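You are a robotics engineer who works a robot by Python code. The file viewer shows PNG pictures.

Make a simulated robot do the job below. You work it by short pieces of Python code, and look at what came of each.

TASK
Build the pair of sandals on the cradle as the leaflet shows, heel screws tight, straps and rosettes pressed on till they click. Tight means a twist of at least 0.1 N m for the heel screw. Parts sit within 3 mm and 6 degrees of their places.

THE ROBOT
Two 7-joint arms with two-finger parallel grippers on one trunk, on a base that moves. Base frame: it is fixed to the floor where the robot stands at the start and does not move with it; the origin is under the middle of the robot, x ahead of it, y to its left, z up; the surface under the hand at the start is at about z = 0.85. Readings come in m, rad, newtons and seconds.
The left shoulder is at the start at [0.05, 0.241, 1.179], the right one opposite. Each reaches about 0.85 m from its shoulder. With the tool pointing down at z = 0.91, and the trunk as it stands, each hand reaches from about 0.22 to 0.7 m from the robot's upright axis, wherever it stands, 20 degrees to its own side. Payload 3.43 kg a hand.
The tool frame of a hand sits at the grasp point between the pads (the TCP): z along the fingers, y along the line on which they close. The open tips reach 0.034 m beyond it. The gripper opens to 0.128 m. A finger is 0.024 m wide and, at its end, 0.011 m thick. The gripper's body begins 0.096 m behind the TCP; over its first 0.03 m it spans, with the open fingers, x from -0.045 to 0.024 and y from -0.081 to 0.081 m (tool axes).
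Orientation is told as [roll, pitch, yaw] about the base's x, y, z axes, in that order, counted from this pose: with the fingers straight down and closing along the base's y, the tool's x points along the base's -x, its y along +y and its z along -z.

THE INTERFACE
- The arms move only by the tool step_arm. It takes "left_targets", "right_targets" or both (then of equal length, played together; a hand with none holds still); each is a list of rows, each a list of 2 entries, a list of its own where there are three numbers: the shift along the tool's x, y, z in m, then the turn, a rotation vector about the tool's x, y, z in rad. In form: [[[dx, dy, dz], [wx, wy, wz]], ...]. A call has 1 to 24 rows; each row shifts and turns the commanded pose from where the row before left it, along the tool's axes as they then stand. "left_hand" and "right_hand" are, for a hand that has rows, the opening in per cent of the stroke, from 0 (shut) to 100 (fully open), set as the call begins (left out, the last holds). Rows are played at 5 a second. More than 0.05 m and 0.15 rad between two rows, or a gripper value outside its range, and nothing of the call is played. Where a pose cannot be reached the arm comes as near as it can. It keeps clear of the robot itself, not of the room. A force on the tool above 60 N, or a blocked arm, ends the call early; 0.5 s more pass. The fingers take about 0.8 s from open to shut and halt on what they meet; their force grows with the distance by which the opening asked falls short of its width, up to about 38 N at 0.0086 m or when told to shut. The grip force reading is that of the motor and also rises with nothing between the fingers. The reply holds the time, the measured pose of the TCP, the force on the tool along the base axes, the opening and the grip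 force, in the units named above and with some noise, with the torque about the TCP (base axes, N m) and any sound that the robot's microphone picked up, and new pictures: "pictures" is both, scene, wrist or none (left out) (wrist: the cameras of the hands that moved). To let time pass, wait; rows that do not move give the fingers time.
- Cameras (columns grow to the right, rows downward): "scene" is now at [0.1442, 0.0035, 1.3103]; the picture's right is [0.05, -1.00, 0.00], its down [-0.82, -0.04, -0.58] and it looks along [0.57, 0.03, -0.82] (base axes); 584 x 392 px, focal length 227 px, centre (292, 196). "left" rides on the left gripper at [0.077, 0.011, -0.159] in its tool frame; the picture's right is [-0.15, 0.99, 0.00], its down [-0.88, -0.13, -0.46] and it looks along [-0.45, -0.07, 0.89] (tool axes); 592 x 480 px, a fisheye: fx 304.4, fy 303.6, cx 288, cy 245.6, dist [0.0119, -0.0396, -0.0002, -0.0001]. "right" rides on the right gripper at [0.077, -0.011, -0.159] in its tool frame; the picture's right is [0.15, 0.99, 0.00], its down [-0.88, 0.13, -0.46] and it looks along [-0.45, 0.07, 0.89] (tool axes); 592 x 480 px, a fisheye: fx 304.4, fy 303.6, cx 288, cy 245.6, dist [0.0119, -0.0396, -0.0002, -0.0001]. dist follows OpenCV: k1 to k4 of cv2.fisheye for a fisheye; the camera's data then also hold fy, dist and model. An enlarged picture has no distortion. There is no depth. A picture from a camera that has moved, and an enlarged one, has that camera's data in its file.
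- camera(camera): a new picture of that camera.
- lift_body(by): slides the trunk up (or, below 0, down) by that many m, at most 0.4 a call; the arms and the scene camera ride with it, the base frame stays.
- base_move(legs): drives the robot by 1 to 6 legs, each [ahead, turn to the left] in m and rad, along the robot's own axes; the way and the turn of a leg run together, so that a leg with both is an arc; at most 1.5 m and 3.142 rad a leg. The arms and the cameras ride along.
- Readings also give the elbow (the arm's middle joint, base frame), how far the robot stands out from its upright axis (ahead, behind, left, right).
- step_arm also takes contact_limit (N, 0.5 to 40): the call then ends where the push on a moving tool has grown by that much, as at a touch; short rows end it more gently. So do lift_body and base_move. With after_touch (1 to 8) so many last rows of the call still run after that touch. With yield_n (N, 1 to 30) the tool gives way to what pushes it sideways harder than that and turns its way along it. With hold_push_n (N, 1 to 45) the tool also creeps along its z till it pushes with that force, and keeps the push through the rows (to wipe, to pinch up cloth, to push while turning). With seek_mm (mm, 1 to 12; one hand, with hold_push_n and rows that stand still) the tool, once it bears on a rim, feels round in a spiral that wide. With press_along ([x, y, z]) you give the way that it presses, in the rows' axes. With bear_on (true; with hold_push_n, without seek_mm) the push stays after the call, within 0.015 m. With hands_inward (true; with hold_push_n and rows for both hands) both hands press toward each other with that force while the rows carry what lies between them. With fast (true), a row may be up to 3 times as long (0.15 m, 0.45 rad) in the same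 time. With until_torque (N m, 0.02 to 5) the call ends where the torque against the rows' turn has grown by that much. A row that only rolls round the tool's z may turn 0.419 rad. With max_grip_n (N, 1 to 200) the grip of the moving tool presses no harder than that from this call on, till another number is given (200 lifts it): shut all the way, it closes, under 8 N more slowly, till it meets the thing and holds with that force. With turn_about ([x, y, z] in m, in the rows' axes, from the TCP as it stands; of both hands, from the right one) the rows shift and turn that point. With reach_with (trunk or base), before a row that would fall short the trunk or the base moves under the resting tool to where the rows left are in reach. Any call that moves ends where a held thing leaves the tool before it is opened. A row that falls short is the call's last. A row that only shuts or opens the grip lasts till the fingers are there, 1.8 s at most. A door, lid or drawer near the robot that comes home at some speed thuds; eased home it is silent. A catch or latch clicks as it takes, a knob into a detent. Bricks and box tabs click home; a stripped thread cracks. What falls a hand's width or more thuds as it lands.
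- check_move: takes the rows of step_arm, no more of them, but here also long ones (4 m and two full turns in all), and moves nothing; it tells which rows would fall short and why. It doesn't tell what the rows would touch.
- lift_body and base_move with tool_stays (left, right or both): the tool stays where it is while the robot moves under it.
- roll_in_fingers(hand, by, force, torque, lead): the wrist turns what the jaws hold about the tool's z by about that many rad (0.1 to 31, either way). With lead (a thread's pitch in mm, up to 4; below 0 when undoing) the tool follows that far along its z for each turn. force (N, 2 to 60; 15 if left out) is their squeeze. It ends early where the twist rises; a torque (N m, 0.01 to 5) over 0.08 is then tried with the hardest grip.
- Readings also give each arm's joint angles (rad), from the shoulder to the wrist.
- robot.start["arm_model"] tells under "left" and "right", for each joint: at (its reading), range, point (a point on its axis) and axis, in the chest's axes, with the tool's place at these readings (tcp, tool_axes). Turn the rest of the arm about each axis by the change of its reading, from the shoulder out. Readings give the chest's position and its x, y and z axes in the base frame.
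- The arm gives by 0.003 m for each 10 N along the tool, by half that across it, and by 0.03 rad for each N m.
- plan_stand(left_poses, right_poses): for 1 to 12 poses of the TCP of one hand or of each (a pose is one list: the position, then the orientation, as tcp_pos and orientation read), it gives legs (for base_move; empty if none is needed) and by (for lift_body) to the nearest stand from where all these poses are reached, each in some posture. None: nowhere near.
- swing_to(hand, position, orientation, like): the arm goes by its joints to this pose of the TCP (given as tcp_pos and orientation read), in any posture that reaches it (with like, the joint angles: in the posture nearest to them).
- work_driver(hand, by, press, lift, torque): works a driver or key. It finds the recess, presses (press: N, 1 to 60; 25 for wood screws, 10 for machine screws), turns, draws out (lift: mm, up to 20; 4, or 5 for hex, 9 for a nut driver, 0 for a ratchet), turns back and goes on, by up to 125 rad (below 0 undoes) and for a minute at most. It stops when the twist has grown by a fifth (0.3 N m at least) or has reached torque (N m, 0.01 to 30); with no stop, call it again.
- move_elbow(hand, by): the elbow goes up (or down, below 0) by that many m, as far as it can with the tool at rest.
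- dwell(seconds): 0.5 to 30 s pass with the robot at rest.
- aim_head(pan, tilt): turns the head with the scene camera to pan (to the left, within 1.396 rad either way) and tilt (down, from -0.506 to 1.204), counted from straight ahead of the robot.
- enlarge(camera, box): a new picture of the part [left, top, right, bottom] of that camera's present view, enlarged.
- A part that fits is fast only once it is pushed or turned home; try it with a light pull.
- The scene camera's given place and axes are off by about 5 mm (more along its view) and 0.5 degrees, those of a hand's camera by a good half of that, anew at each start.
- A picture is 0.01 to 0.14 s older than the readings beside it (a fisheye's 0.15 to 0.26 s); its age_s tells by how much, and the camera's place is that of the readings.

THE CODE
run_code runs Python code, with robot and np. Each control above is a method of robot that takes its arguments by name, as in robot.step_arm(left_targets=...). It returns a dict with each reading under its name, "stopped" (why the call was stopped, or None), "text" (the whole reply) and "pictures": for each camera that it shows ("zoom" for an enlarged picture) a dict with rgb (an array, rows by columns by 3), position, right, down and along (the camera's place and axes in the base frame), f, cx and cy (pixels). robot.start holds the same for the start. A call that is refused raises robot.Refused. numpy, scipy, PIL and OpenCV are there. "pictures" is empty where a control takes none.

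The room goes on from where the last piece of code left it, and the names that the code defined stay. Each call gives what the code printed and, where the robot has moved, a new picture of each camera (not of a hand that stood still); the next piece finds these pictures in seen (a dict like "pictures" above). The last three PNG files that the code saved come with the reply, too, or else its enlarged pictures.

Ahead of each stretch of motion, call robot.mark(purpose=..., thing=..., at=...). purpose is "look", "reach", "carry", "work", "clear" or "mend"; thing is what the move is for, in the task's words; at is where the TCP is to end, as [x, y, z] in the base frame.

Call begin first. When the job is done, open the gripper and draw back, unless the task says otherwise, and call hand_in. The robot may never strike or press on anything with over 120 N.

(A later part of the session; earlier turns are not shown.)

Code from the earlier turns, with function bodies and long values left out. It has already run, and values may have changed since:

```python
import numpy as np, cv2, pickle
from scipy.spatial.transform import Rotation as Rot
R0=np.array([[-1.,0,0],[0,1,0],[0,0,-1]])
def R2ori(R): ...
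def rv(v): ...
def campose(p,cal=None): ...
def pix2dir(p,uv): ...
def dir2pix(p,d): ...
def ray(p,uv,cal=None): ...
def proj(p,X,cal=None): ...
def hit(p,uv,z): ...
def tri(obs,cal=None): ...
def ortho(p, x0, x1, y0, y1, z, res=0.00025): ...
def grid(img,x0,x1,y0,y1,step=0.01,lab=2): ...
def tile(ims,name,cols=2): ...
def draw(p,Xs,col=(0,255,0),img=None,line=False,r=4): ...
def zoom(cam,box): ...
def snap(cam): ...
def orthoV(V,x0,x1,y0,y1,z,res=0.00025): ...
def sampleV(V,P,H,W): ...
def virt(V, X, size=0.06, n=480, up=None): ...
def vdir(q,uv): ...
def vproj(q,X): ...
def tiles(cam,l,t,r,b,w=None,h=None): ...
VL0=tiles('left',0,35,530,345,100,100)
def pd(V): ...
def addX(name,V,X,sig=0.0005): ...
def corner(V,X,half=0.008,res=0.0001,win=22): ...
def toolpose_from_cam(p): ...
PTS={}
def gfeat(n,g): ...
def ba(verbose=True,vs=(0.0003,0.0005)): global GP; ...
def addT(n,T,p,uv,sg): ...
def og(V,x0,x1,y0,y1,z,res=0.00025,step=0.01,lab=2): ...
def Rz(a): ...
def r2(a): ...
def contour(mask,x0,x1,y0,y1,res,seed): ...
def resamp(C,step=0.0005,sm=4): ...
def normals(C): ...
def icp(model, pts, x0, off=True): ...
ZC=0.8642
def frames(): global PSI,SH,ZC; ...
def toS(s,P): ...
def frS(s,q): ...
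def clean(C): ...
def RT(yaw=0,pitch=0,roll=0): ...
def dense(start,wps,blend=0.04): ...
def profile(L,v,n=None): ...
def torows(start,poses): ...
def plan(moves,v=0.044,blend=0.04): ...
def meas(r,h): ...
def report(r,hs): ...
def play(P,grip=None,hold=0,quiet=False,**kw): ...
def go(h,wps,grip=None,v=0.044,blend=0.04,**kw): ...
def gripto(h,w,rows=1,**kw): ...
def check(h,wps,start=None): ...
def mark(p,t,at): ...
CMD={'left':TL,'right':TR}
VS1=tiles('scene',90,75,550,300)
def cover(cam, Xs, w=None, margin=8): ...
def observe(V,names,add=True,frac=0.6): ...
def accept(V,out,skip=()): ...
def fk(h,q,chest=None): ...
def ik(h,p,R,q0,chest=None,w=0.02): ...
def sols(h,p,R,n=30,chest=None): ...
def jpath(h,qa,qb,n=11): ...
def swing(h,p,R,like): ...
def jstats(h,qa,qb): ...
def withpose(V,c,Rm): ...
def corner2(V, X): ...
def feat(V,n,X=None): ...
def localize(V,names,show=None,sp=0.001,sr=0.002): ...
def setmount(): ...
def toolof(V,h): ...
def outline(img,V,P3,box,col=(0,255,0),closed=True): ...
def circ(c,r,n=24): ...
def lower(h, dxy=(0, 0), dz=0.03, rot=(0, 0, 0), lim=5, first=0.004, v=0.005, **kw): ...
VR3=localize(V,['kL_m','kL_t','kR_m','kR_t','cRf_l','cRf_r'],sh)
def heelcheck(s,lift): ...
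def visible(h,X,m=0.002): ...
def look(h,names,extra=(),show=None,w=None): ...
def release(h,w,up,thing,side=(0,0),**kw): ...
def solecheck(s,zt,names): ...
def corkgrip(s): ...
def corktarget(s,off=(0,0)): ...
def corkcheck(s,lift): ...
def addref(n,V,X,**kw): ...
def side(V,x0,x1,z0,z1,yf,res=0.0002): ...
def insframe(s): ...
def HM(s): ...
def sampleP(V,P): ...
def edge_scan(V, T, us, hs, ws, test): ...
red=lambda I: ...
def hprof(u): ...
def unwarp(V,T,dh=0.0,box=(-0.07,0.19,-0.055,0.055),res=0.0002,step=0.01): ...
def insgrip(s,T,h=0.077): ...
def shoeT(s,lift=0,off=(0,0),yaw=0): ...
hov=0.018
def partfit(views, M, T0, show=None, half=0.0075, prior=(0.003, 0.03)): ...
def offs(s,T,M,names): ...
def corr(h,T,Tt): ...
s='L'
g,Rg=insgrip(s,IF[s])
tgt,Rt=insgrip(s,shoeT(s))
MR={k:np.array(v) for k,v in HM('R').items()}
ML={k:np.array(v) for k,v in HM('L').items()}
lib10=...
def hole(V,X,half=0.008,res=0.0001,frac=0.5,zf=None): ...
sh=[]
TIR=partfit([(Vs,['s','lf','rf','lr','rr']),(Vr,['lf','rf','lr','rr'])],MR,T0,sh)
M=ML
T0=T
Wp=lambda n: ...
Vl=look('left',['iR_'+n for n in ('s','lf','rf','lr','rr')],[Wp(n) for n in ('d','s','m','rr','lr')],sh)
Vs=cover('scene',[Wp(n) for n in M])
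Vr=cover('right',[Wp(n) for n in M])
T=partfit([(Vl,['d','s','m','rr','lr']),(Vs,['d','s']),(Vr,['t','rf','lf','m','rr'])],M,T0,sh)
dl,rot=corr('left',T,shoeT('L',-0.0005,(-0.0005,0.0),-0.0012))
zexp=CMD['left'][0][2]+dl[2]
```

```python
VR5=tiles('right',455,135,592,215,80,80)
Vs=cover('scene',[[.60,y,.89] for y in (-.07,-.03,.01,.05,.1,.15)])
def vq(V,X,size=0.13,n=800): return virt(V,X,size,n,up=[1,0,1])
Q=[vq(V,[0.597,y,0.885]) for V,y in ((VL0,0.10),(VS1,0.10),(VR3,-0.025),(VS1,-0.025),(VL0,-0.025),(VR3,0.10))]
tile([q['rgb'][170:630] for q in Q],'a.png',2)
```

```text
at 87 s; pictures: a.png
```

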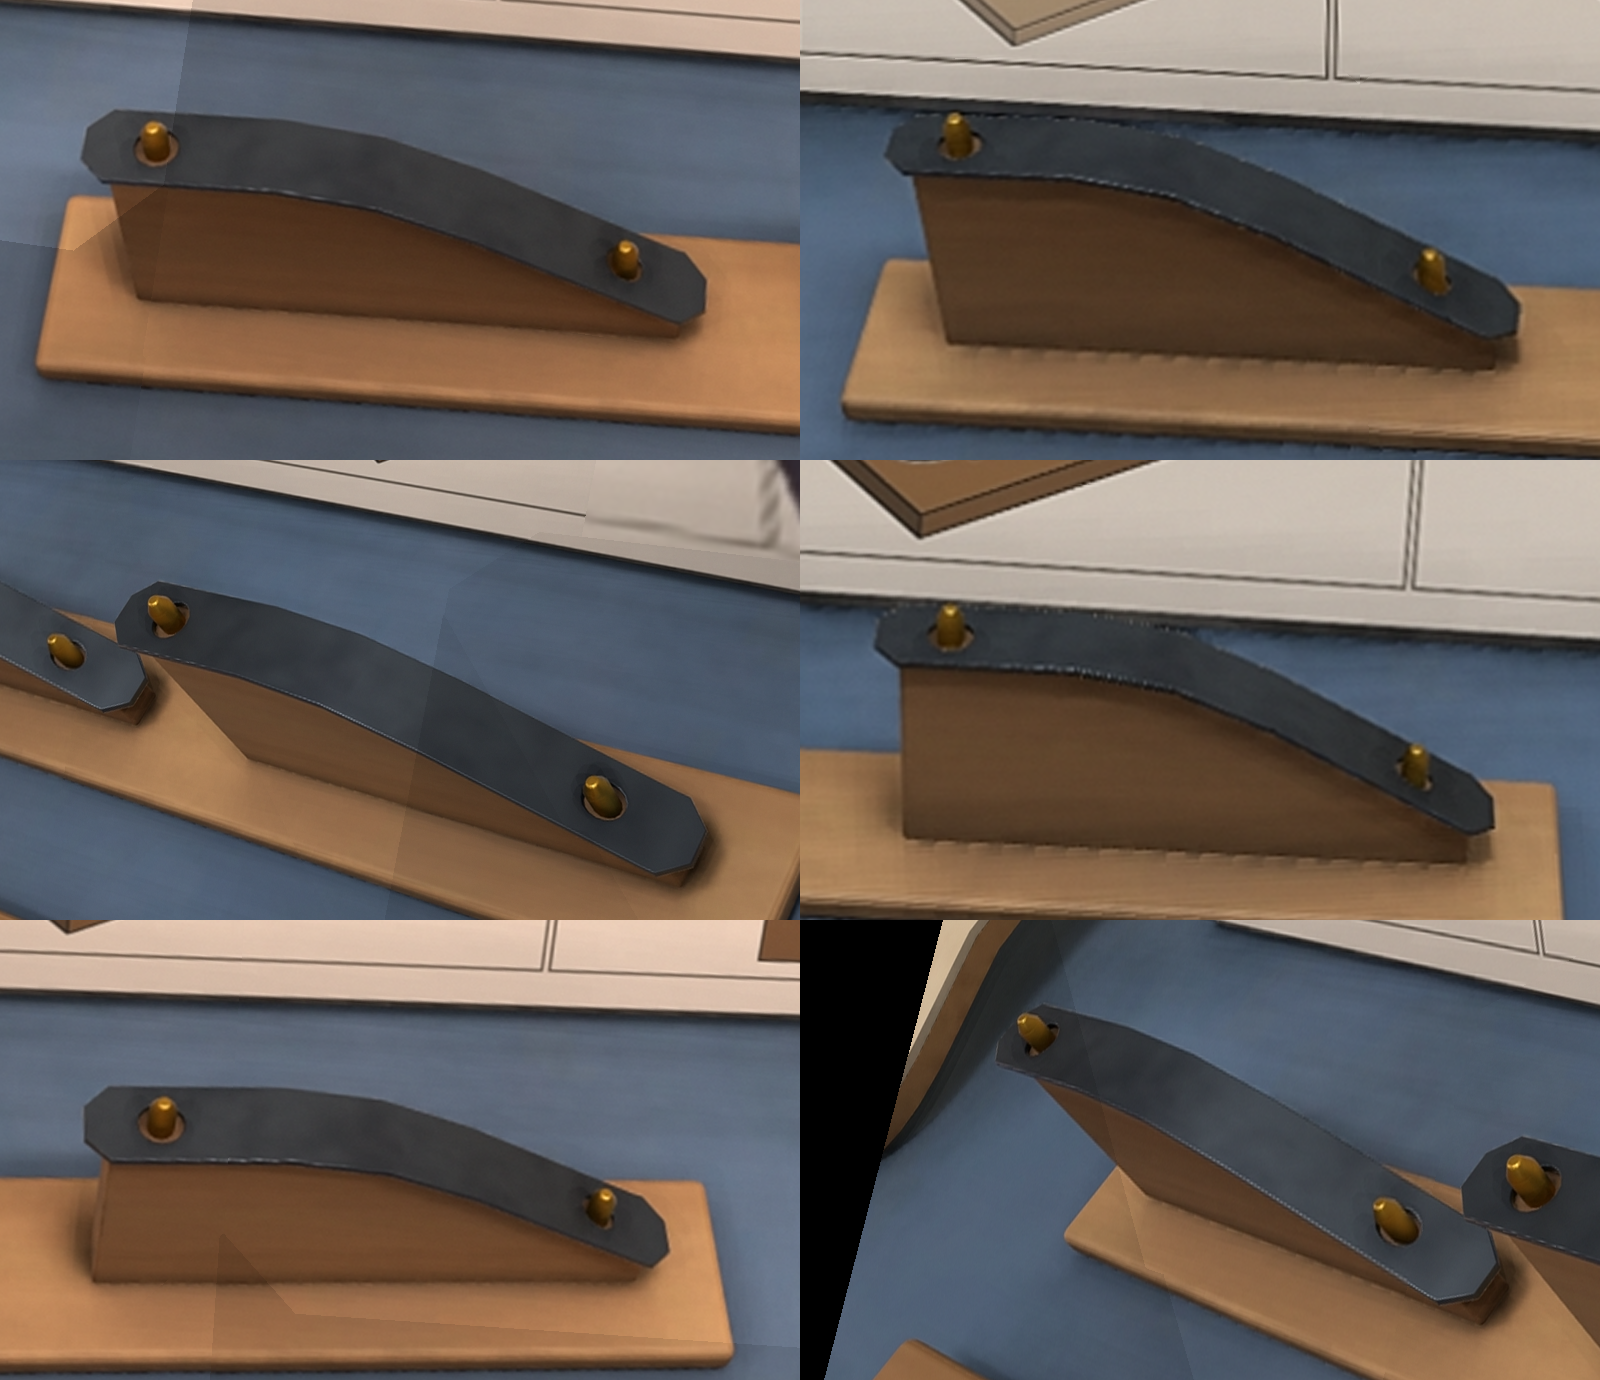

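```python
def vtri(obs):
    A=np.zeros((3,3));b=np.zeros(3);L=[]
    for q,uv in obs:
        c,Rm=campose(q['V']);dd=Rm@vdir(q,uv);Mx=np.eye(3)-np.outer(dd,dd);A+=Mx;b+=Mx@c;L.append((Mx,c))
    X=np.linalg.solve(A,b);return X,[round(float(np.linalg.norm(Mx@(X-c)))*1000,2) for Mx,c in L]
def tq(i,u,v): return (Q[i],(u-800*(i%2),v-460*(i//2)+170))
A_={'r1':[tq(0,81,155),tq(1,885,157),tq(5,997,1060)],'r3':[tq(0,116,109),tq(1,917,116),tq(5,1042,1005)],
'f0':[tq(0,691,253),tq(1,1503,281),tq(5,1483,1232)],'f1':[tq(0,706,283),tq(1,1520,308),tq(5,1498,1262)],'f2':[tq(0,704,313),tq(1,1518,333),tq(5,1486,1293)],'f3':[tq(0,679,323),tq(1,1494,338),tq(5,1439,1301)],
'pr':[tq(0,154,127),tq(1,955,118),tq(5,1026,1019)],'pf':[tq(0,627,244),tq(1,1429,252),tq(5,1382,1205)]}
B_={'r1':[tq(4,84,1135),tq(3,875,644),tq(2,115,633)],'r2':[tq(4,85,1105),tq(3,878,618),tq(2,121,603)],'r3':[tq(4,109,1087),tq(3,902,604),tq(2,158,581)],
'f0':[tq(4,645,1197),tq(3,1474,774),tq(2,694,799)],'f1':[tq(4,665,1225),tq(3,1493,801),tq(2,707,830)],'f2':[tq(4,669,1253),tq(3,1494,826),tq(2,692,864)],'f3':[tq(4,649,1267),tq(3,1474,834),tq(2,652,875)],
'pr':[tq(4,163,1101),tq(3,950,608),tq(2,156,601)],'pf':[tq(4,606,1193),tq(3,1417,748),tq(2,594,783)]}
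SP={}
for nm_,D in (('A',A_),('B',B_)):
    for k,o in D.items():
        X,e=vtri(o);SP[nm_+k]=X;print(nm_,k,np.round(X*1000,1),e)
```

```text
A r1 [600.4 150.7 897.8] [1.58, 0.37, 1.93]
A r3 [610.7 146.5 898.4] [0.54, 0.55, 0.12]
A f0 [603.7  52.  867.4] [0.35, 0.52, 0.25]
A f1 [600.8  49.2 863.8] [0.29, 0.35, 0.63]
A f2 [596.1  49.5 862.3] [0.52, 0.15, 0.57]
A f3 [591.5  53.5 865.7] [0.48, 0.6, 0.21]
A pr [604.  138.7 903.6] [0.11, 0.13, 0.09]
A pf [599.   63.  877.8] [0.22, 0.16, 0.19]
B r1 [593.1  27.3 897.9] [1.04, 0.36, 1.37]
B r2 [597.4  26.9 900.1] [0.86, 0.12, 0.84]
B r3 [602.8  22.9 898.4] [0.2, 0.21, 0.13]
B f0 [597.  -71.4 865.8] [0.04, 0.06, 0.03]
B f1 [592.8 -74.5 863.7] [0.34, 0.07, 0.4]
B f2 [587.  -74.1 863.6] [0.1, 0.05, 0.14]
B f3 [583.1 -69.7 865.7] [0.47, 0.6, 0.18]
B pr [596.1  15.4 903.5] [0.18, 0.07, 0.16]
B pf [591.  -60.6 877.6] [0.15, 0.07, 0.2]
at 87 s; pictures: none, as the robot has not moved
```

```python
SF={}
for k in 'AB':
    a=SP[k+'pr'];b=SP[k+'pf'];R=Rz(np.arctan2(*(b-a)[1::-1]));SF[k]=(np.r_[a[:2],0.8984]-R@[-0.018,0,0.062],R)
bx=(-0.04,0.08,-0.015,0.015)
tile([unwarp(V,SF[k],0.0005,bx,0.0001,0.005) for k in 'AB' for V in (VL0,VR3,VS1)],'a.png',6)
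for k,s_ in (('A','L'),('B','R')):
    gp=SF[k][1]@[-0.014,0,0.061-0.0025+0.034]+SF[k][0];Rg=SF[k][1]@R0;tp=frS(s_,[-0.014,0,0.095])
    print(k,gp)
    for h in ('left','right'):
        check(h,[(CMD[h][0]+[0,0,0.05],CMD[h][1]),(gp+[0,0,0.05],Rg),(gp,Rg),(gp+[0,0,0.05],Rg),(tp+[0,0,0.03],RT(PSI)),(tp,RT(PSI))])
```

```text
A [0.6037 0.1347 0.9289]
left every row is in reach
right right hand would fall short: row 2, 3, 4, 5, 6 (row 2: the arm would meet the robot's body; short by 0.093 m and 0.244 rad; no clear posture reaches the last pose from here; it does with the base 0.1 m ahead and 0.0 to the left and the trunk moved by -0.15; it does with the tool turned by [0.175, -0.192, 0.0] rad about the base axes; with reach_with the robot looks for a place from which the rows are in reach)
B [0.5958 0.0114 0.9289]
left every row is in reach
right every row is in reach
at 87 s; pictures: scene, a.png
```

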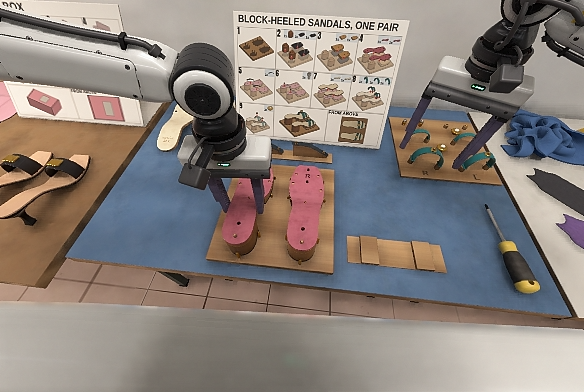

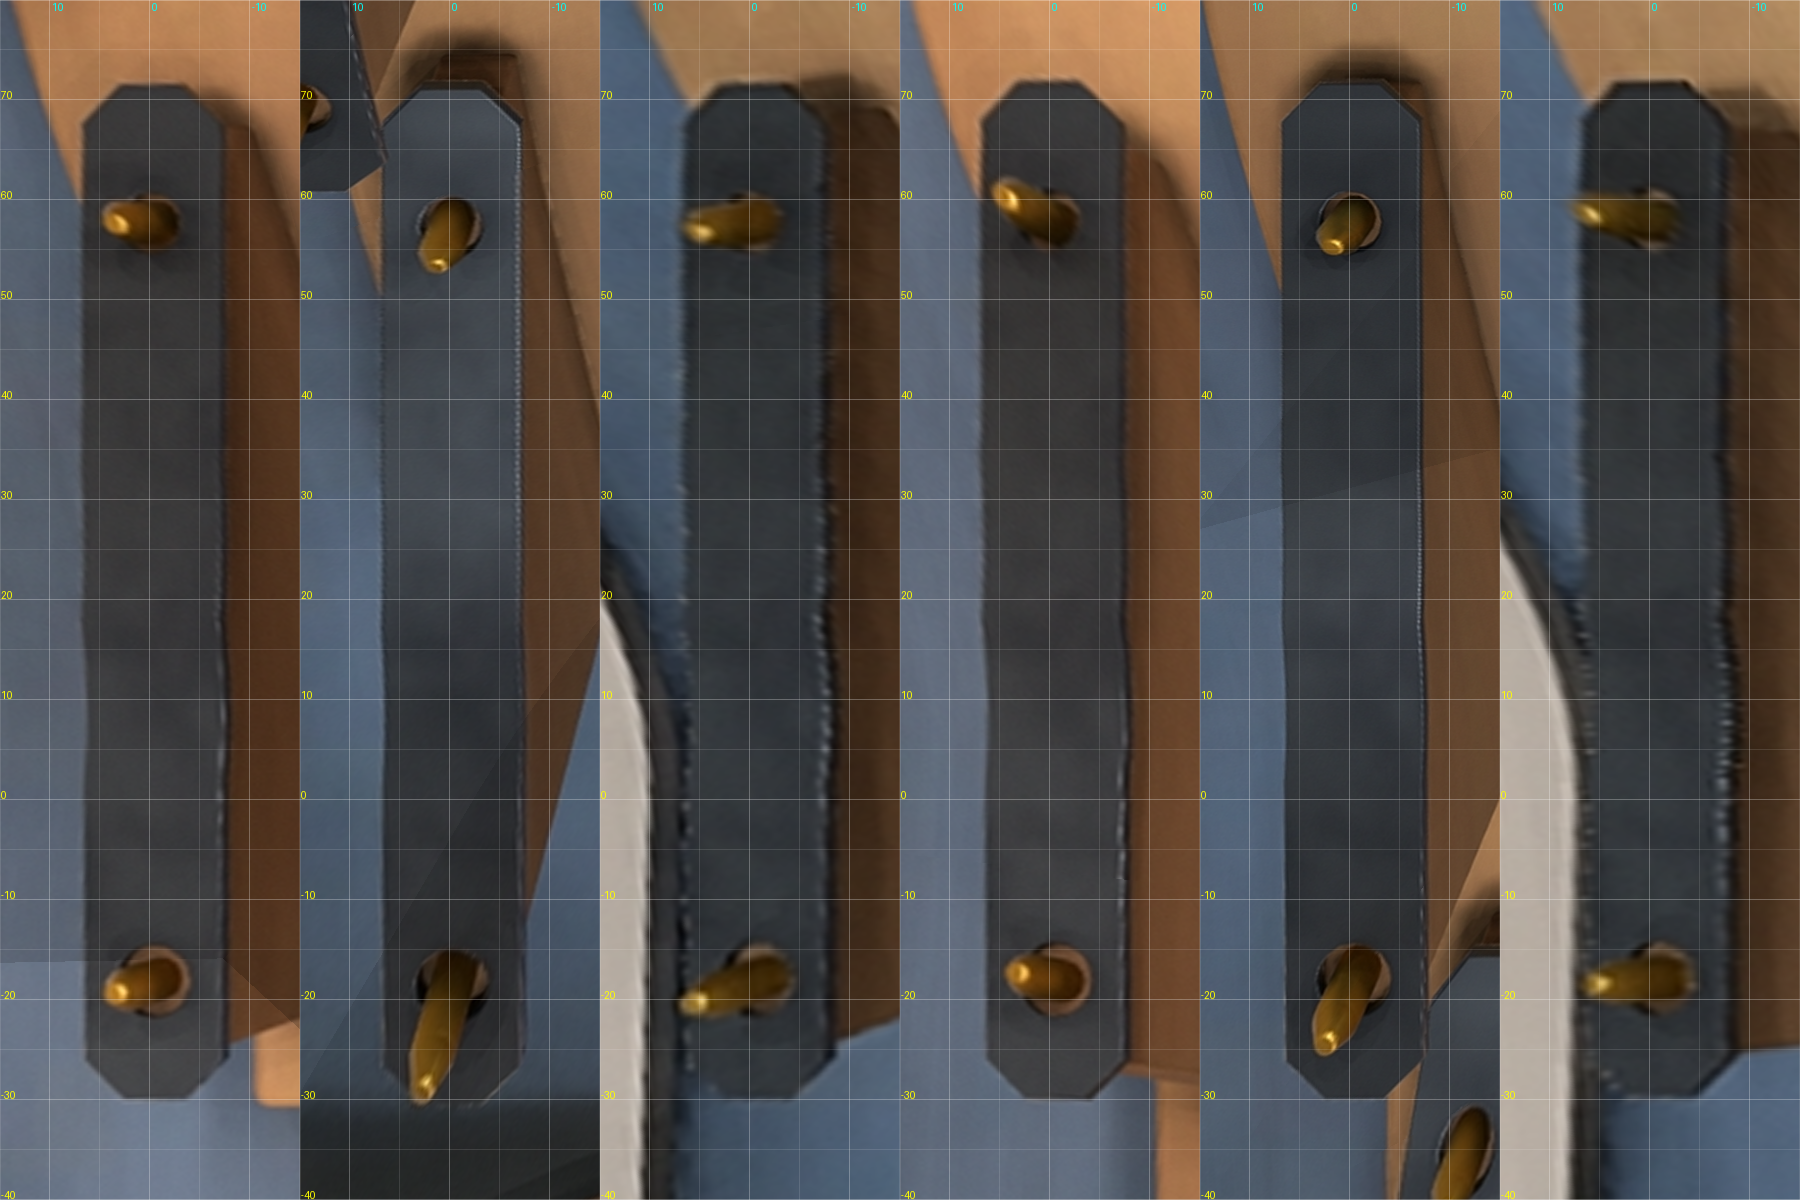

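```python
for k in 'AB': SF[k]=(SF[k][0]+[0,0,-0.0004],SF[k][1])
p0,R_=CMD['left'];mark('clear','pink insole L',p0+[0,0,0.05]);gripto('left',0.074,quiet=True)
k='A';s='L'
g=SF[k][1]@[-0.014,0,0.061-0.0022+0.034]+SF[k][0];Rg=SF[k][1]@R0;mark('reach','shank',g)
go('left',[(p0+[0,0,0.03],R_)],quiet=True)
go('left',[(p0+[0.05,0,0.045],R_),(g+[0,0,0.05],Rg,0.025),(g+[0,0,0.014],Rg)],grip=0.026,hold=2)
T0=shoeT('L',-0.0005);Wp=lambda n:T0[1]@ML[n]+T0[0]
Vs=cover('scene',[Wp(n) for n in ML]);Vr=cover('right',[Wp(n) for n in ML]);sh=[]
TIL=partfit([(Vs,['s','lf','rf','lr','rr']),(Vr,['lf','rf','lr','rr'])],ML,T0,sh);offs('L',TIL,ML,['d','s','m','t'])
for n in ('s','lf','rf','lr','rr'): PTS['iL_'+n]=hole(Vs,T0[1]@ML[n]+T0[0],frac=0.6,half=0.007)[0]
INS=['i%s_%s'%(a,n) for a in 'LR' for n in ('s','lf','rf','lr','rr')]
Vl=look('left',INS,[SF[k][1]@[u,0,hprof(u)]+SF[k][0] for u in (-.025,0,.03,.06)],sh)
tile(sh,'b.png',10);tile([unwarp(Vl,SF[k],0.0005,(-0.04,0.08,-0.025,0.025),0.00012,0.005)],'a.png')
```

```text
left t=92.5 tcp [604.3 134.6 942.8] err [ 0.6 -0.1 -0. ] mrad [ 4. -0.  1.] F [0.2, -0.4, -0.2] T [-0.01, 0.02, -0.01] w 0.0258 gf 0.0
  STOP: None | ["left joints allow a turn about the tool's z of: [1.92, -4.014]"]
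res [('s', 0.03, np.float64(7.5)), ('lf', 0.35, np.float64(5.8)), ('rf', 0.35, np.float64(5.8)), ('lr', 0.35, np.float64(6.8)), ('rr', 0.43, np.float64(6.8)), ('lf', 0.37, np.float64(5.7)), ('rf', 0.4, np.float64(5.7)), ('lr', 0.4, np.float64(6.7)), ('rr', 0.34, np.float64(6.7))]
  d [-0.9   0.08 -1.33]  s [-0.91  0.24 -1.25]  m [-0.77  1.16 -0.78]  t [-0.77  1.39 -0.66]  rot mrad [ 0.3 -3.2  6.2]
cam corr [ 1.   -0.41  0.46 -0.23  3.71  0.48] res {'iL_s': 0.08, 'iL_lf': 0.05, 'iL_lr': 0.15, 'iL_rr': 0.07}
tool-cmd [2.53 1.37 0.71] mrad [2.8 3.6 3.6]
at 93 s; pictures: scene, left, b.png, a.png
```

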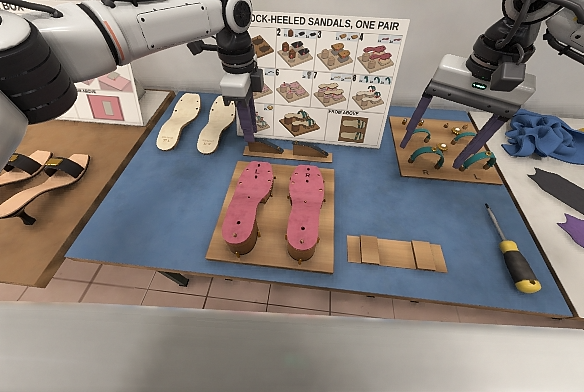

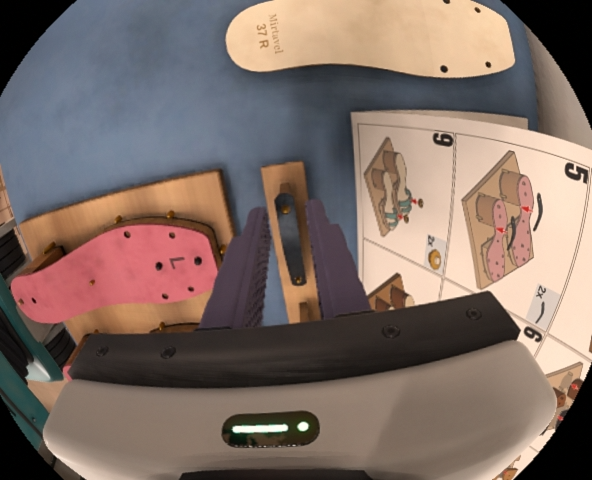

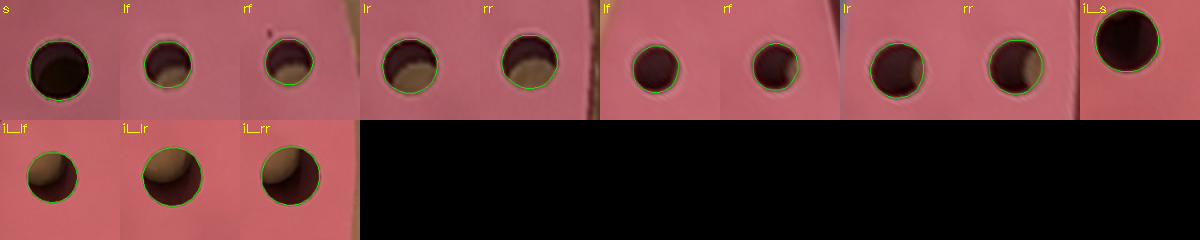

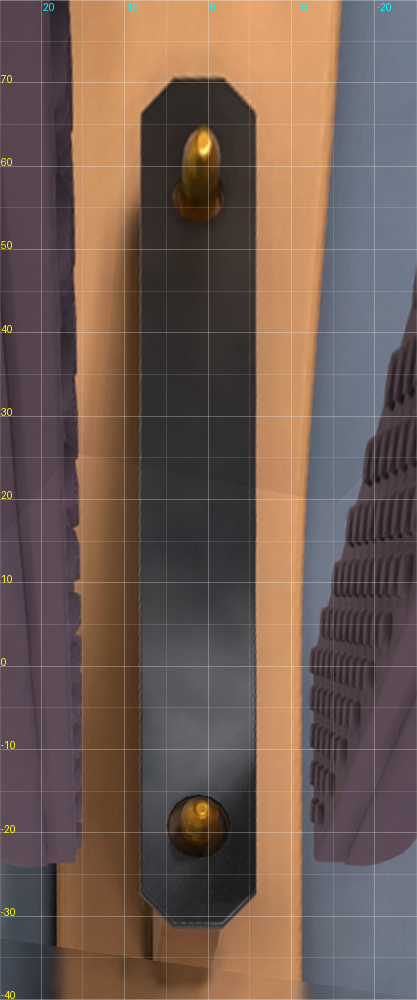

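```python
g=g+[-0.0012,-0.0004,-0.0011]
go('left',[(g,rv([-0.003,-0.001,-0.002])@Rg)],v=0.012,quiet=True)
gripto('left',0,max_grip_n=15)
Vs=cover('scene',[g+[0,0,-0.034]]);Vr=cover('right',[g+[0,0,-0.034]],w=60)
Vl=cover('left',[SF[k][1]@[u,0,hprof(u)]+SF[k][0] for u in (-.025,0,.03,.06)])
tile([virt(Vs,g+[0,0,-0.030],0.06,500,up=[0,0,1])['rgb'],virt(Vr,g+[0,0,-0.030],0.06,500,up=[0,0,1])['rgb'],unwarp(Vl,SF[k],0.0005,(-0.04,0.08,-0.025,0.025),0.00016,0.005)],'a.png',3)
```

```text
left t=94.7 tcp [602.2 135.7 928.4] err [-0.3  1.4  0.7] mrad [ 8. -1. -3.] F [0.4, 0.8, 0.8] T [-0.01, 0.0, 0.03] w 0.0138 gf 14.8
  STOP: None | ["left joints allow a turn about the tool's z of: [1.92, -4.014]"]
at 95 s; pictures: scene, left, a.png
```

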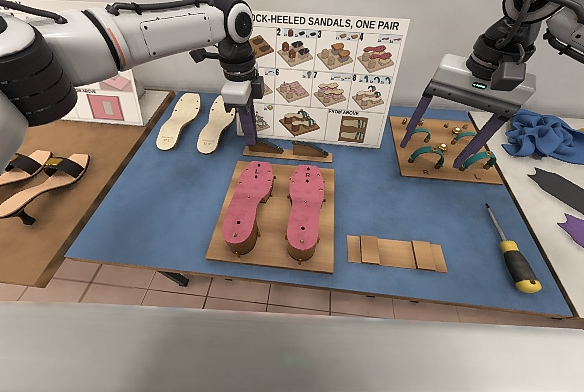

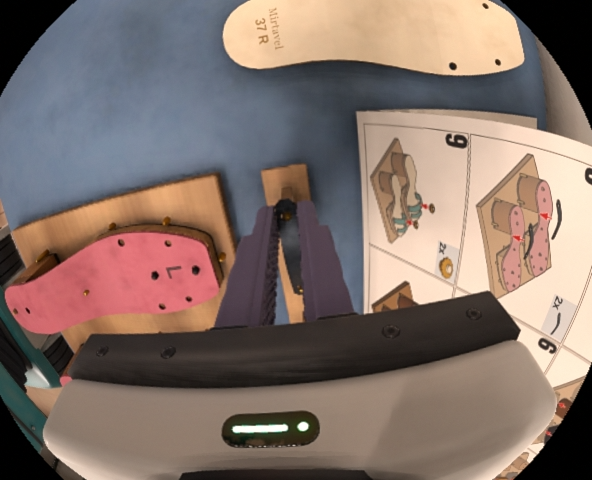

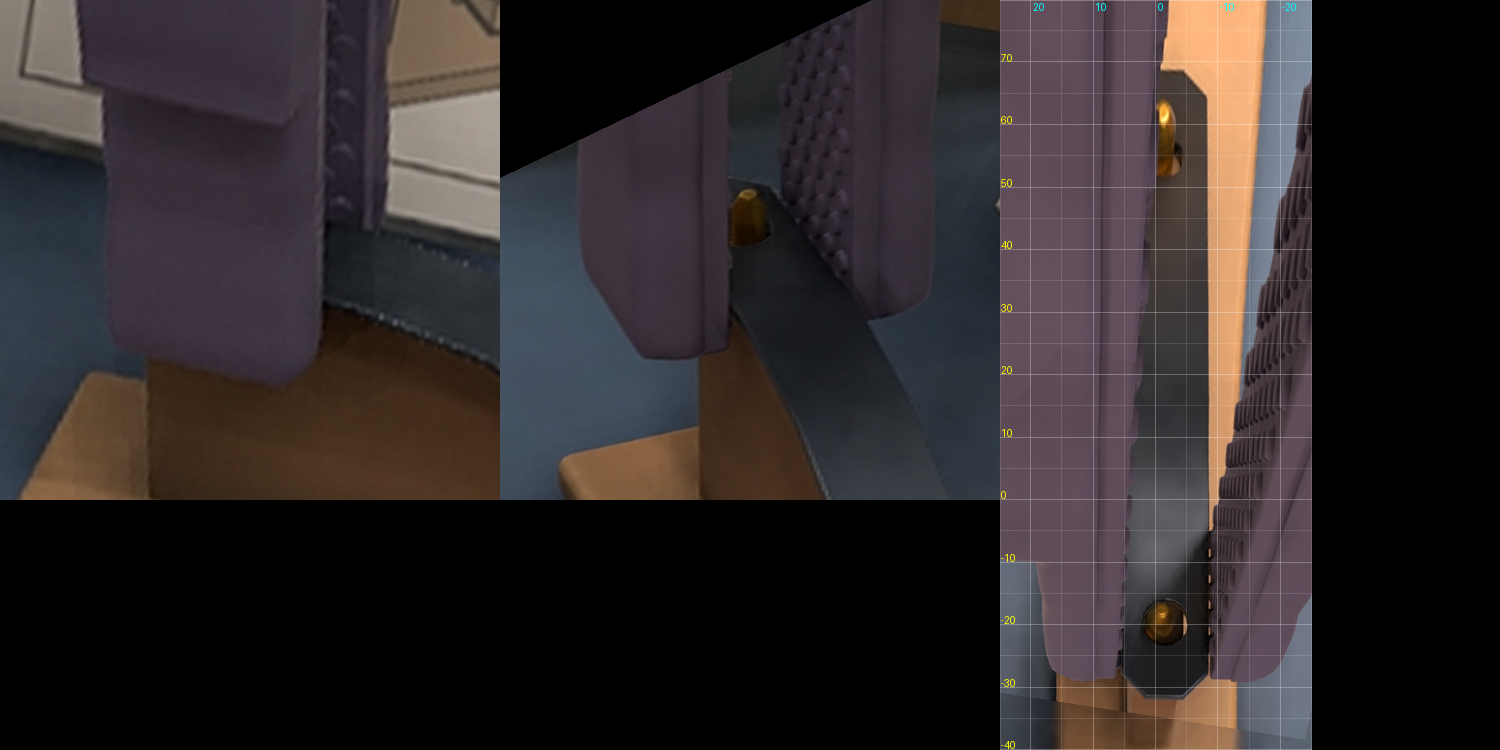

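```python
Vs=cover('scene',[frS(a,[.058,0,.037]) for a in 'LR']);Vr=cover('right',[frS(a,[.058,0,.037]) for a in 'LR'],w=60)
tile([virt(V,frS(a,[.058,0,.037]),0.02,400,up=[0,0,1])['rgb'] for a in 'LR' for V in (Vs,Vr)],'c.png',4)
QP=[virt(V,frS(a,[.058,0,.037]),0.02,400,up=[0,0,1]) for a in 'LR' for V in (Vs,Vr)]
off={'L':(-0.0006,0.0002),'R':(0.0006,0.0003)}
tgt=frS(s,[-0.0155+off[s][0],off[s][1],0.061+0.034-0.0012]);Rt=RT(PSI);mark('carry','shank',tgt)
hov=0.010
go('left',[(g+[0,0,0.05],CMD['left'][1],0.025),(tgt+[0.03,0,0.035],Rt,0.025),(tgt+[0,0,hov],Rt)],hold=2)
```

```text
left t=98.7 tcp [343.  117.  968.2] err [ 1.8 -0.  -1.1] mrad [ 2. -3.  1.] F [0.3, -0.1, -0.1] T [0.0, -0.01, 0.02] w 0.0138 gf 13.9
  STOP: None | ["left joints allow a turn about the tool's z of: [4.363, -1.92]"]
at 99 s; pictures: scene, left, c.png
```

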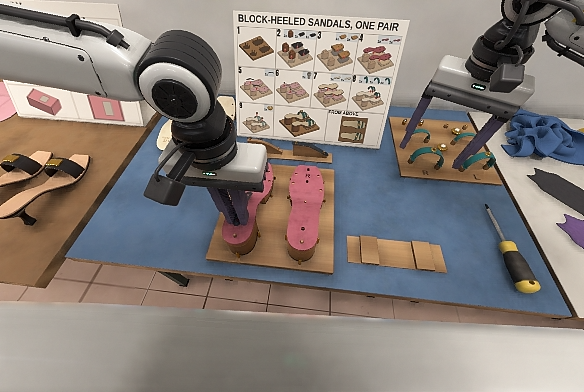

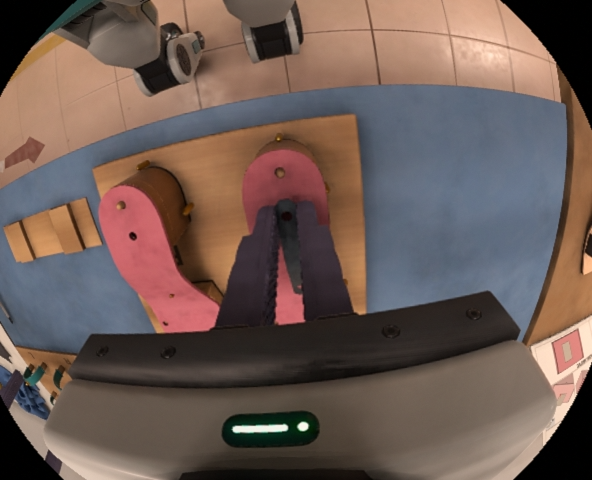

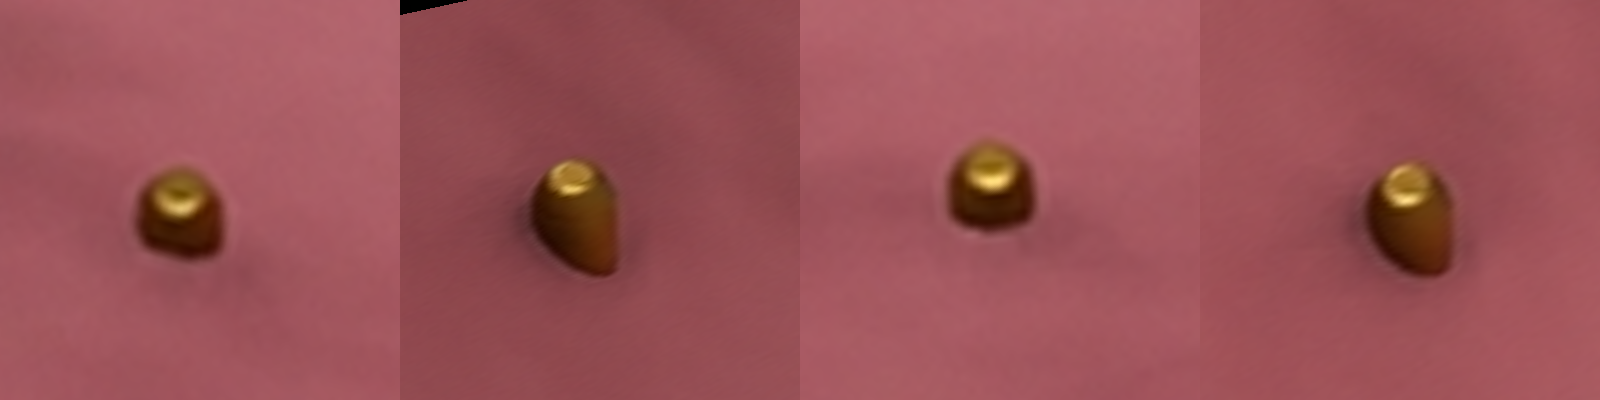

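```python
PIN={'L':vtri([(QP[0],(181,190)),(QP[1],(171,175))]),'R':vtri([(QP[2],(190,163)),(QP[3],(206,182))])}
for a in 'LR': print(a,toS(a,PIN[a][0])*1000,PIN[a][1],toS(a,PTS['i%s_s'%a])*1000)
def shanklook(s,hov):
    Xs=[frS(s,[u,0,hprof(u)+hov]) for u in (-.045,-.018,.02,.058,.07)];sh=[]
    Vl=look('left',[n for n in INS if n[1]!=s],Xs,sh)
    Vs=cover('scene',Xs);Vr=cover('right',Xs,w=60)
    return Vl,Vs,Vr
Vl,Vs,Vr=shanklook(s,hov)
Q=[virt(Vl,frS(s,[-.028,0,.066]),0.05,600,up=[1,0,0]),virt(Vl,frS(s,[.058,0,.042]),0.05,600,up=[1,0,0]),virt(Vs,frS(s,[-.028,0,.066]),0.05,600,up=[1,0,0]),virt(Vr,frS(s,[.058,0,.042]),0.05,600,up=[0,0,1]),virt(Vs,frS(s,[.058,0,.042]),0.05,600,up=[1,0,0]),virt(Vr,frS(s,[-.015,0,.066]),0.06,600,up=[0,0,1])]
tile([np.clip(q['rgb']*1.4,0,255).astype(np.uint8) for q in Q],'a.png',3)
```

```text
L [56.796   0.3944 38.4727] [0.38, 0.38] [-19.3037  -0.0071  61.    ]
R [58.6514  0.1927 38.6555] [0.46, 0.46] [-17.2462   0.2944  60.9561]
cam corr [ 1.61 -0.2   0.49 -0.42 -0.95  0.5 ] res {'iR_s': 0.01}
tool-cmd [ 1.31 -0.43 -0.67] mrad [ 2.4 -2.8  2.3]
at 99 s; pictures: a.png
```

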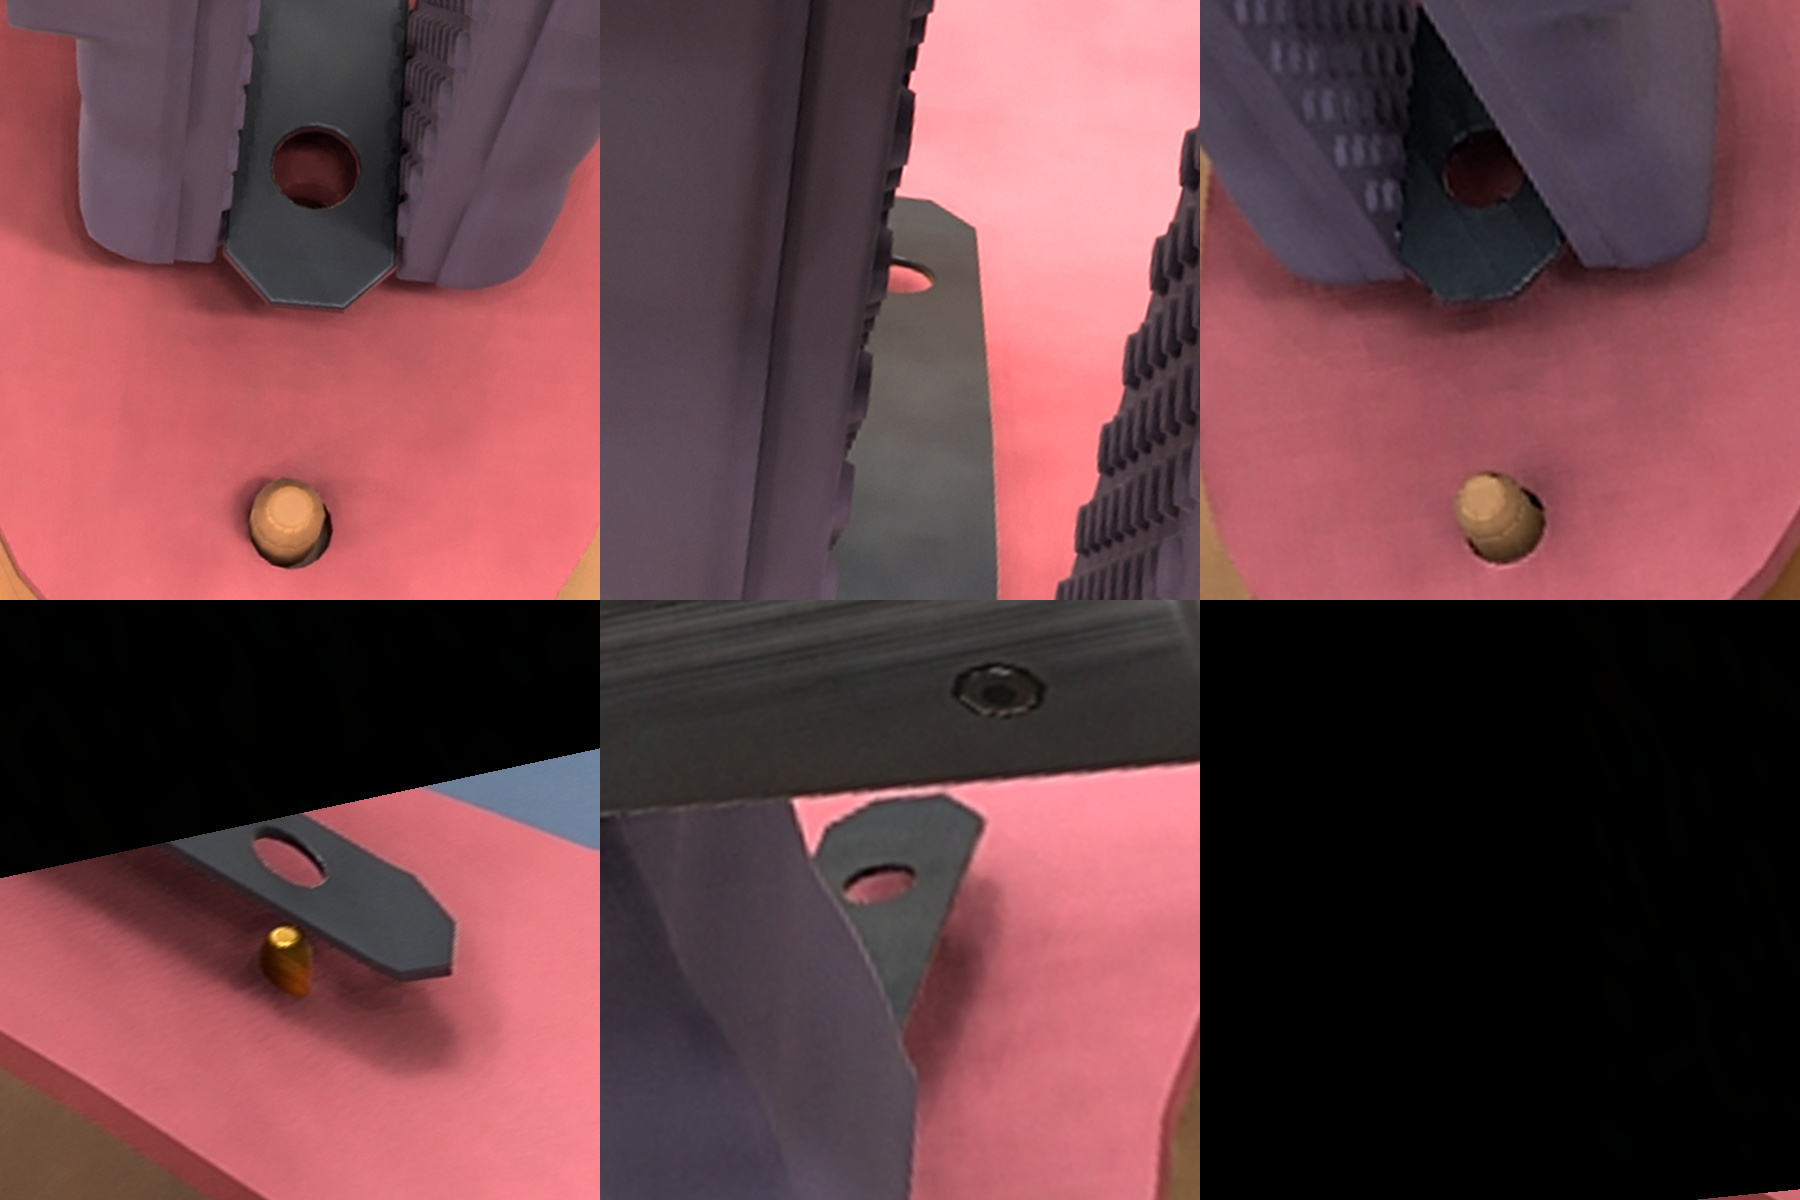

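```python
f1=vtri([(Q[3],(289,257)),(Q[4],(279,284))]);f2=vtri([(Q[1],(306,275)),(Q[4],(279,284)),(Q[3],(289,257))])
r1=vtri([(Q[0],(315,166)),(Q[2],(285,168))]);dw=vtri([(Q[0],(289,503)),(Q[2],(280,494))])
for n,x in (('front',f1),('front3',f2),('rear',r1),('dowel',dw)): print(n,np.round(toS(s,x[0])*1000,2),x[1])
def vhit(q,uv,z):
    c,Rm=campose(q['V']);dd=Rm@vdir(q,uv);return c+dd*(z-c[2])/dd[2]
for z in (0.070,0.071,0.072): print(z,toS(s,vhit(Q[0],(315,166),ZC+z))*1000,toS(s,vhit(Q[2],(285,168),ZC+z))*1000)
print(toS(s,vhit(Q[0],(289,503),ZC+.068))*1000,toS(s,vhit(Q[2],(280,494),ZC+.068))*1000)
```

```text
front [57.1   0.67 45.85] [0.06, 0.06]
front3 [57.11  0.16 46.36] [0.44, 0.48, 0.18]
rear [-18.8   -0.09  72.63] [0.2, 0.2]
dowel [-46.01  -0.09  67.65] [0.23, 0.23]
0.07 [-17.5588  -0.3037  69.9954] [-17.6778   0.7897  69.9954]
0.071 [-17.9525  -0.2456  70.9954] [-18.186    0.4656  70.9954]
0.072 [-18.3461  -0.1875  71.9954] [-18.6942   0.1415  71.9954]
[-45.8842  -0.1699  67.9954] [-46.3786  -0.1185  67.9954]
at 99 s; pictures: none, as the robot has not moved
```

```python
r=lower('left',r2(PSI)@[0.0017,-0.00015],0.011,Rz(PSI)@[0,0.035,-0.002],lim=3,first=0.002,v=0.002)
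Xs=[frS(s,[u,0,hprof(u)]) for u in (-.045,-.018,.02,.058,.07)]
Vs=cover('scene',Xs);Vr=cover('right',Xs,w=60)
Q=[virt(Vs,frS(s,[-.028,0,.062]),0.05,600,up=[1,0,0]),virt(Vr,frS(s,[.058,0,.036]),0.05,600,up=[0,0,1]),virt(Vs,frS(s,[.058,0,.036]),0.05,600,up=[1,0,0])]
tile([np.clip(q['rgb']*1.4,0,255).astype(np.uint8) for q in Q],'a.png',3)
```

```text
left t=100.5 tcp [345.4 117.3 962. ] err [2.5 0.5 3.7] mrad [ 4. -3.  0.] F [0.1, 0.3, 0.5] T [0.0, 0.03, -0.01] w 0.0138 gf 13.9
  STOP: stopped in row 7 (left hand): the force on the tool changed by as much as was asked; the commanded pose now lies on the row's line, as far along as the tool got | ["left joints allow a turn about the tool's z of: [4.363, -1.92]", "stopped in row 7 (left hand): the force on the tool changed by as much as was asked; the commanded pose now lies on the row's line, as far along as the tool got"]
at 100 s; pictures: scene, left, a.png
```

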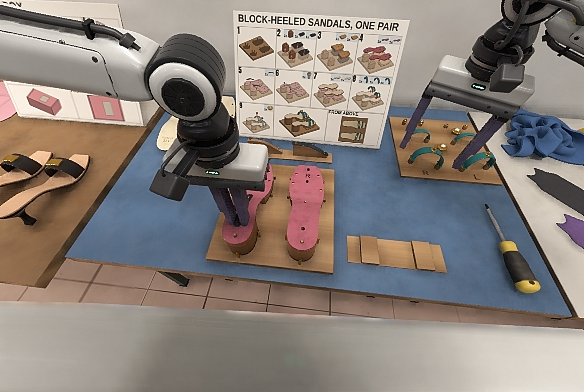

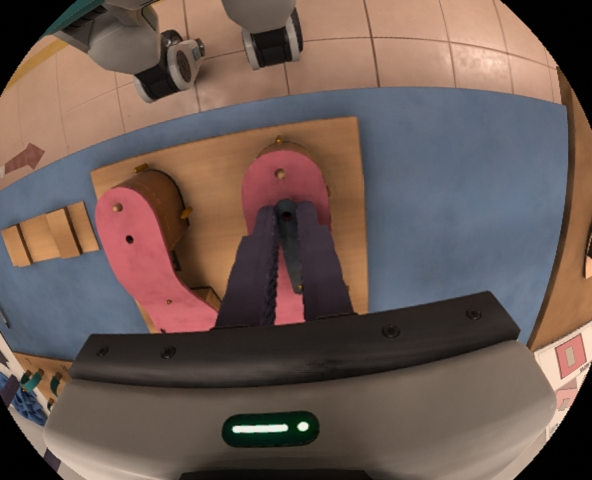

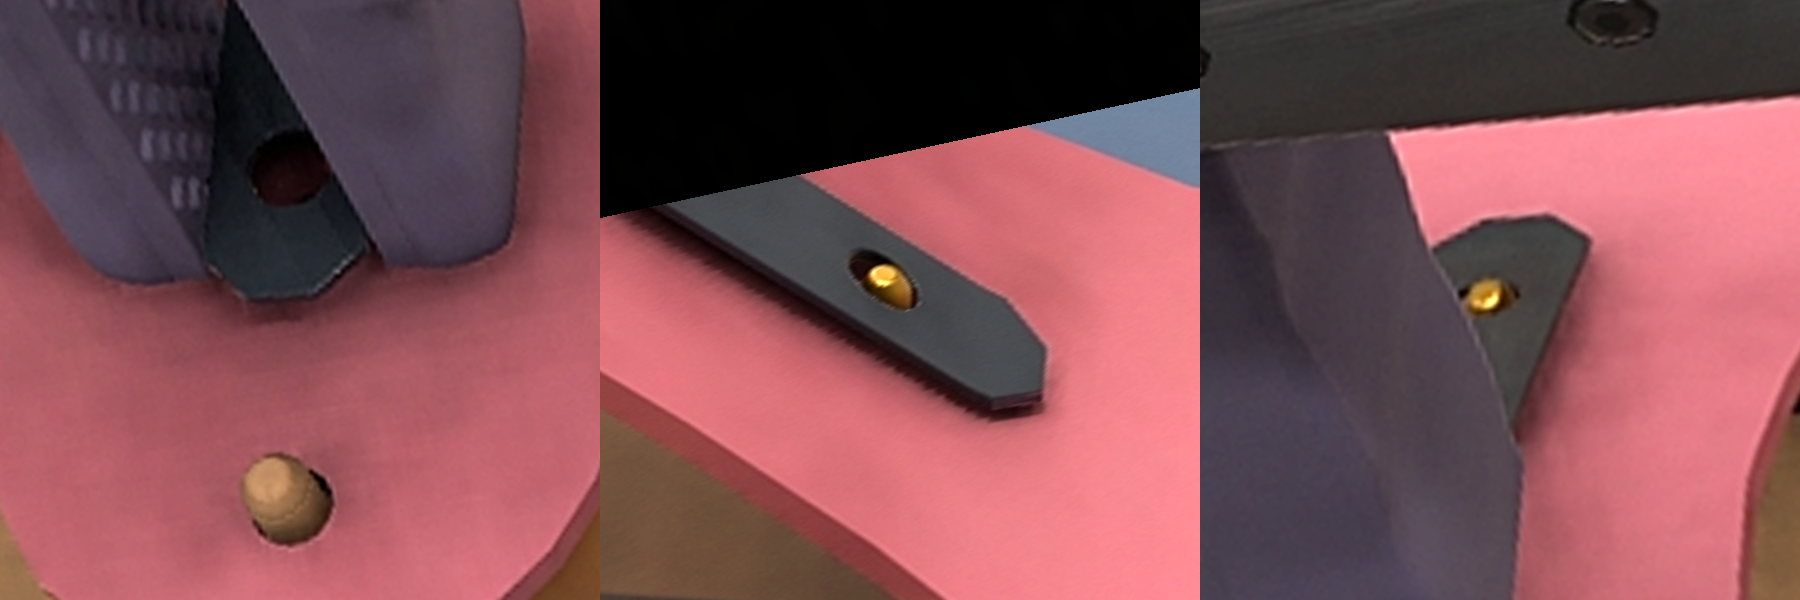

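```python
p0,R_=CMD['left'];mark('clear','shank',p0+[0,0,0.03]);gripto('left',0.019,quiet=True)
k='B';s='R'
g=SF[k][1]@[-0.014,0,0.061-0.0022+0.034]+SF[k][0]+[-0.0008,-0.0005,-0.0007];Rg=SF[k][1]@R0;mark('reach','shank',g)
go('left',[(p0+[0,0,0.035],R_,0.015),(g+[0,0,0.05],Rg,0.025),(g+[0,0,0.014],Rg)],grip=0.026,hold=2)
Xs=[frS('L',[u,0,hprof(u)]) for u in (-.045,-.018,.02,.058,.07)];Vs=cover('scene',Xs)
Vl=cover('left',[SF[k][1]@[u,0,hprof(u)]+SF[k][0] for u in (-.025,0,.03,.06)]);t_,R2=toolof(Vl,'left');print((t_-CMD['left'][0])*1000,Rot.from_matrix(R2@CMD['left'][1].T).as_rotvec()*1000)
tile([unwarp(Vl,SF[k],0.0005,(-0.04,0.08,-0.025,0.025),0.00012,0.005),unwarp(Vs,shoeT('L'),0.0005,(-0.04,0.08,-0.025,0.025),0.00012,0.005)],'a.png')
```

```text
left t=105.3 tcp [594.6  10.7 942.1] err [-0.4 -0.2  0. ] mrad [ 3. -0.  1.] F [0.6, 0.4, -0.3] T [0.0, -0.04, 0.0] w 0.0258 gf 0.0
  STOP: None | ["left joints allow a turn about the tool's z of: [2.094, -3.84]"]
[0.0231 2.31   0.0402] [2.331  0.8827 1.6805]
at 105 s; pictures: scene, left, a.png
```

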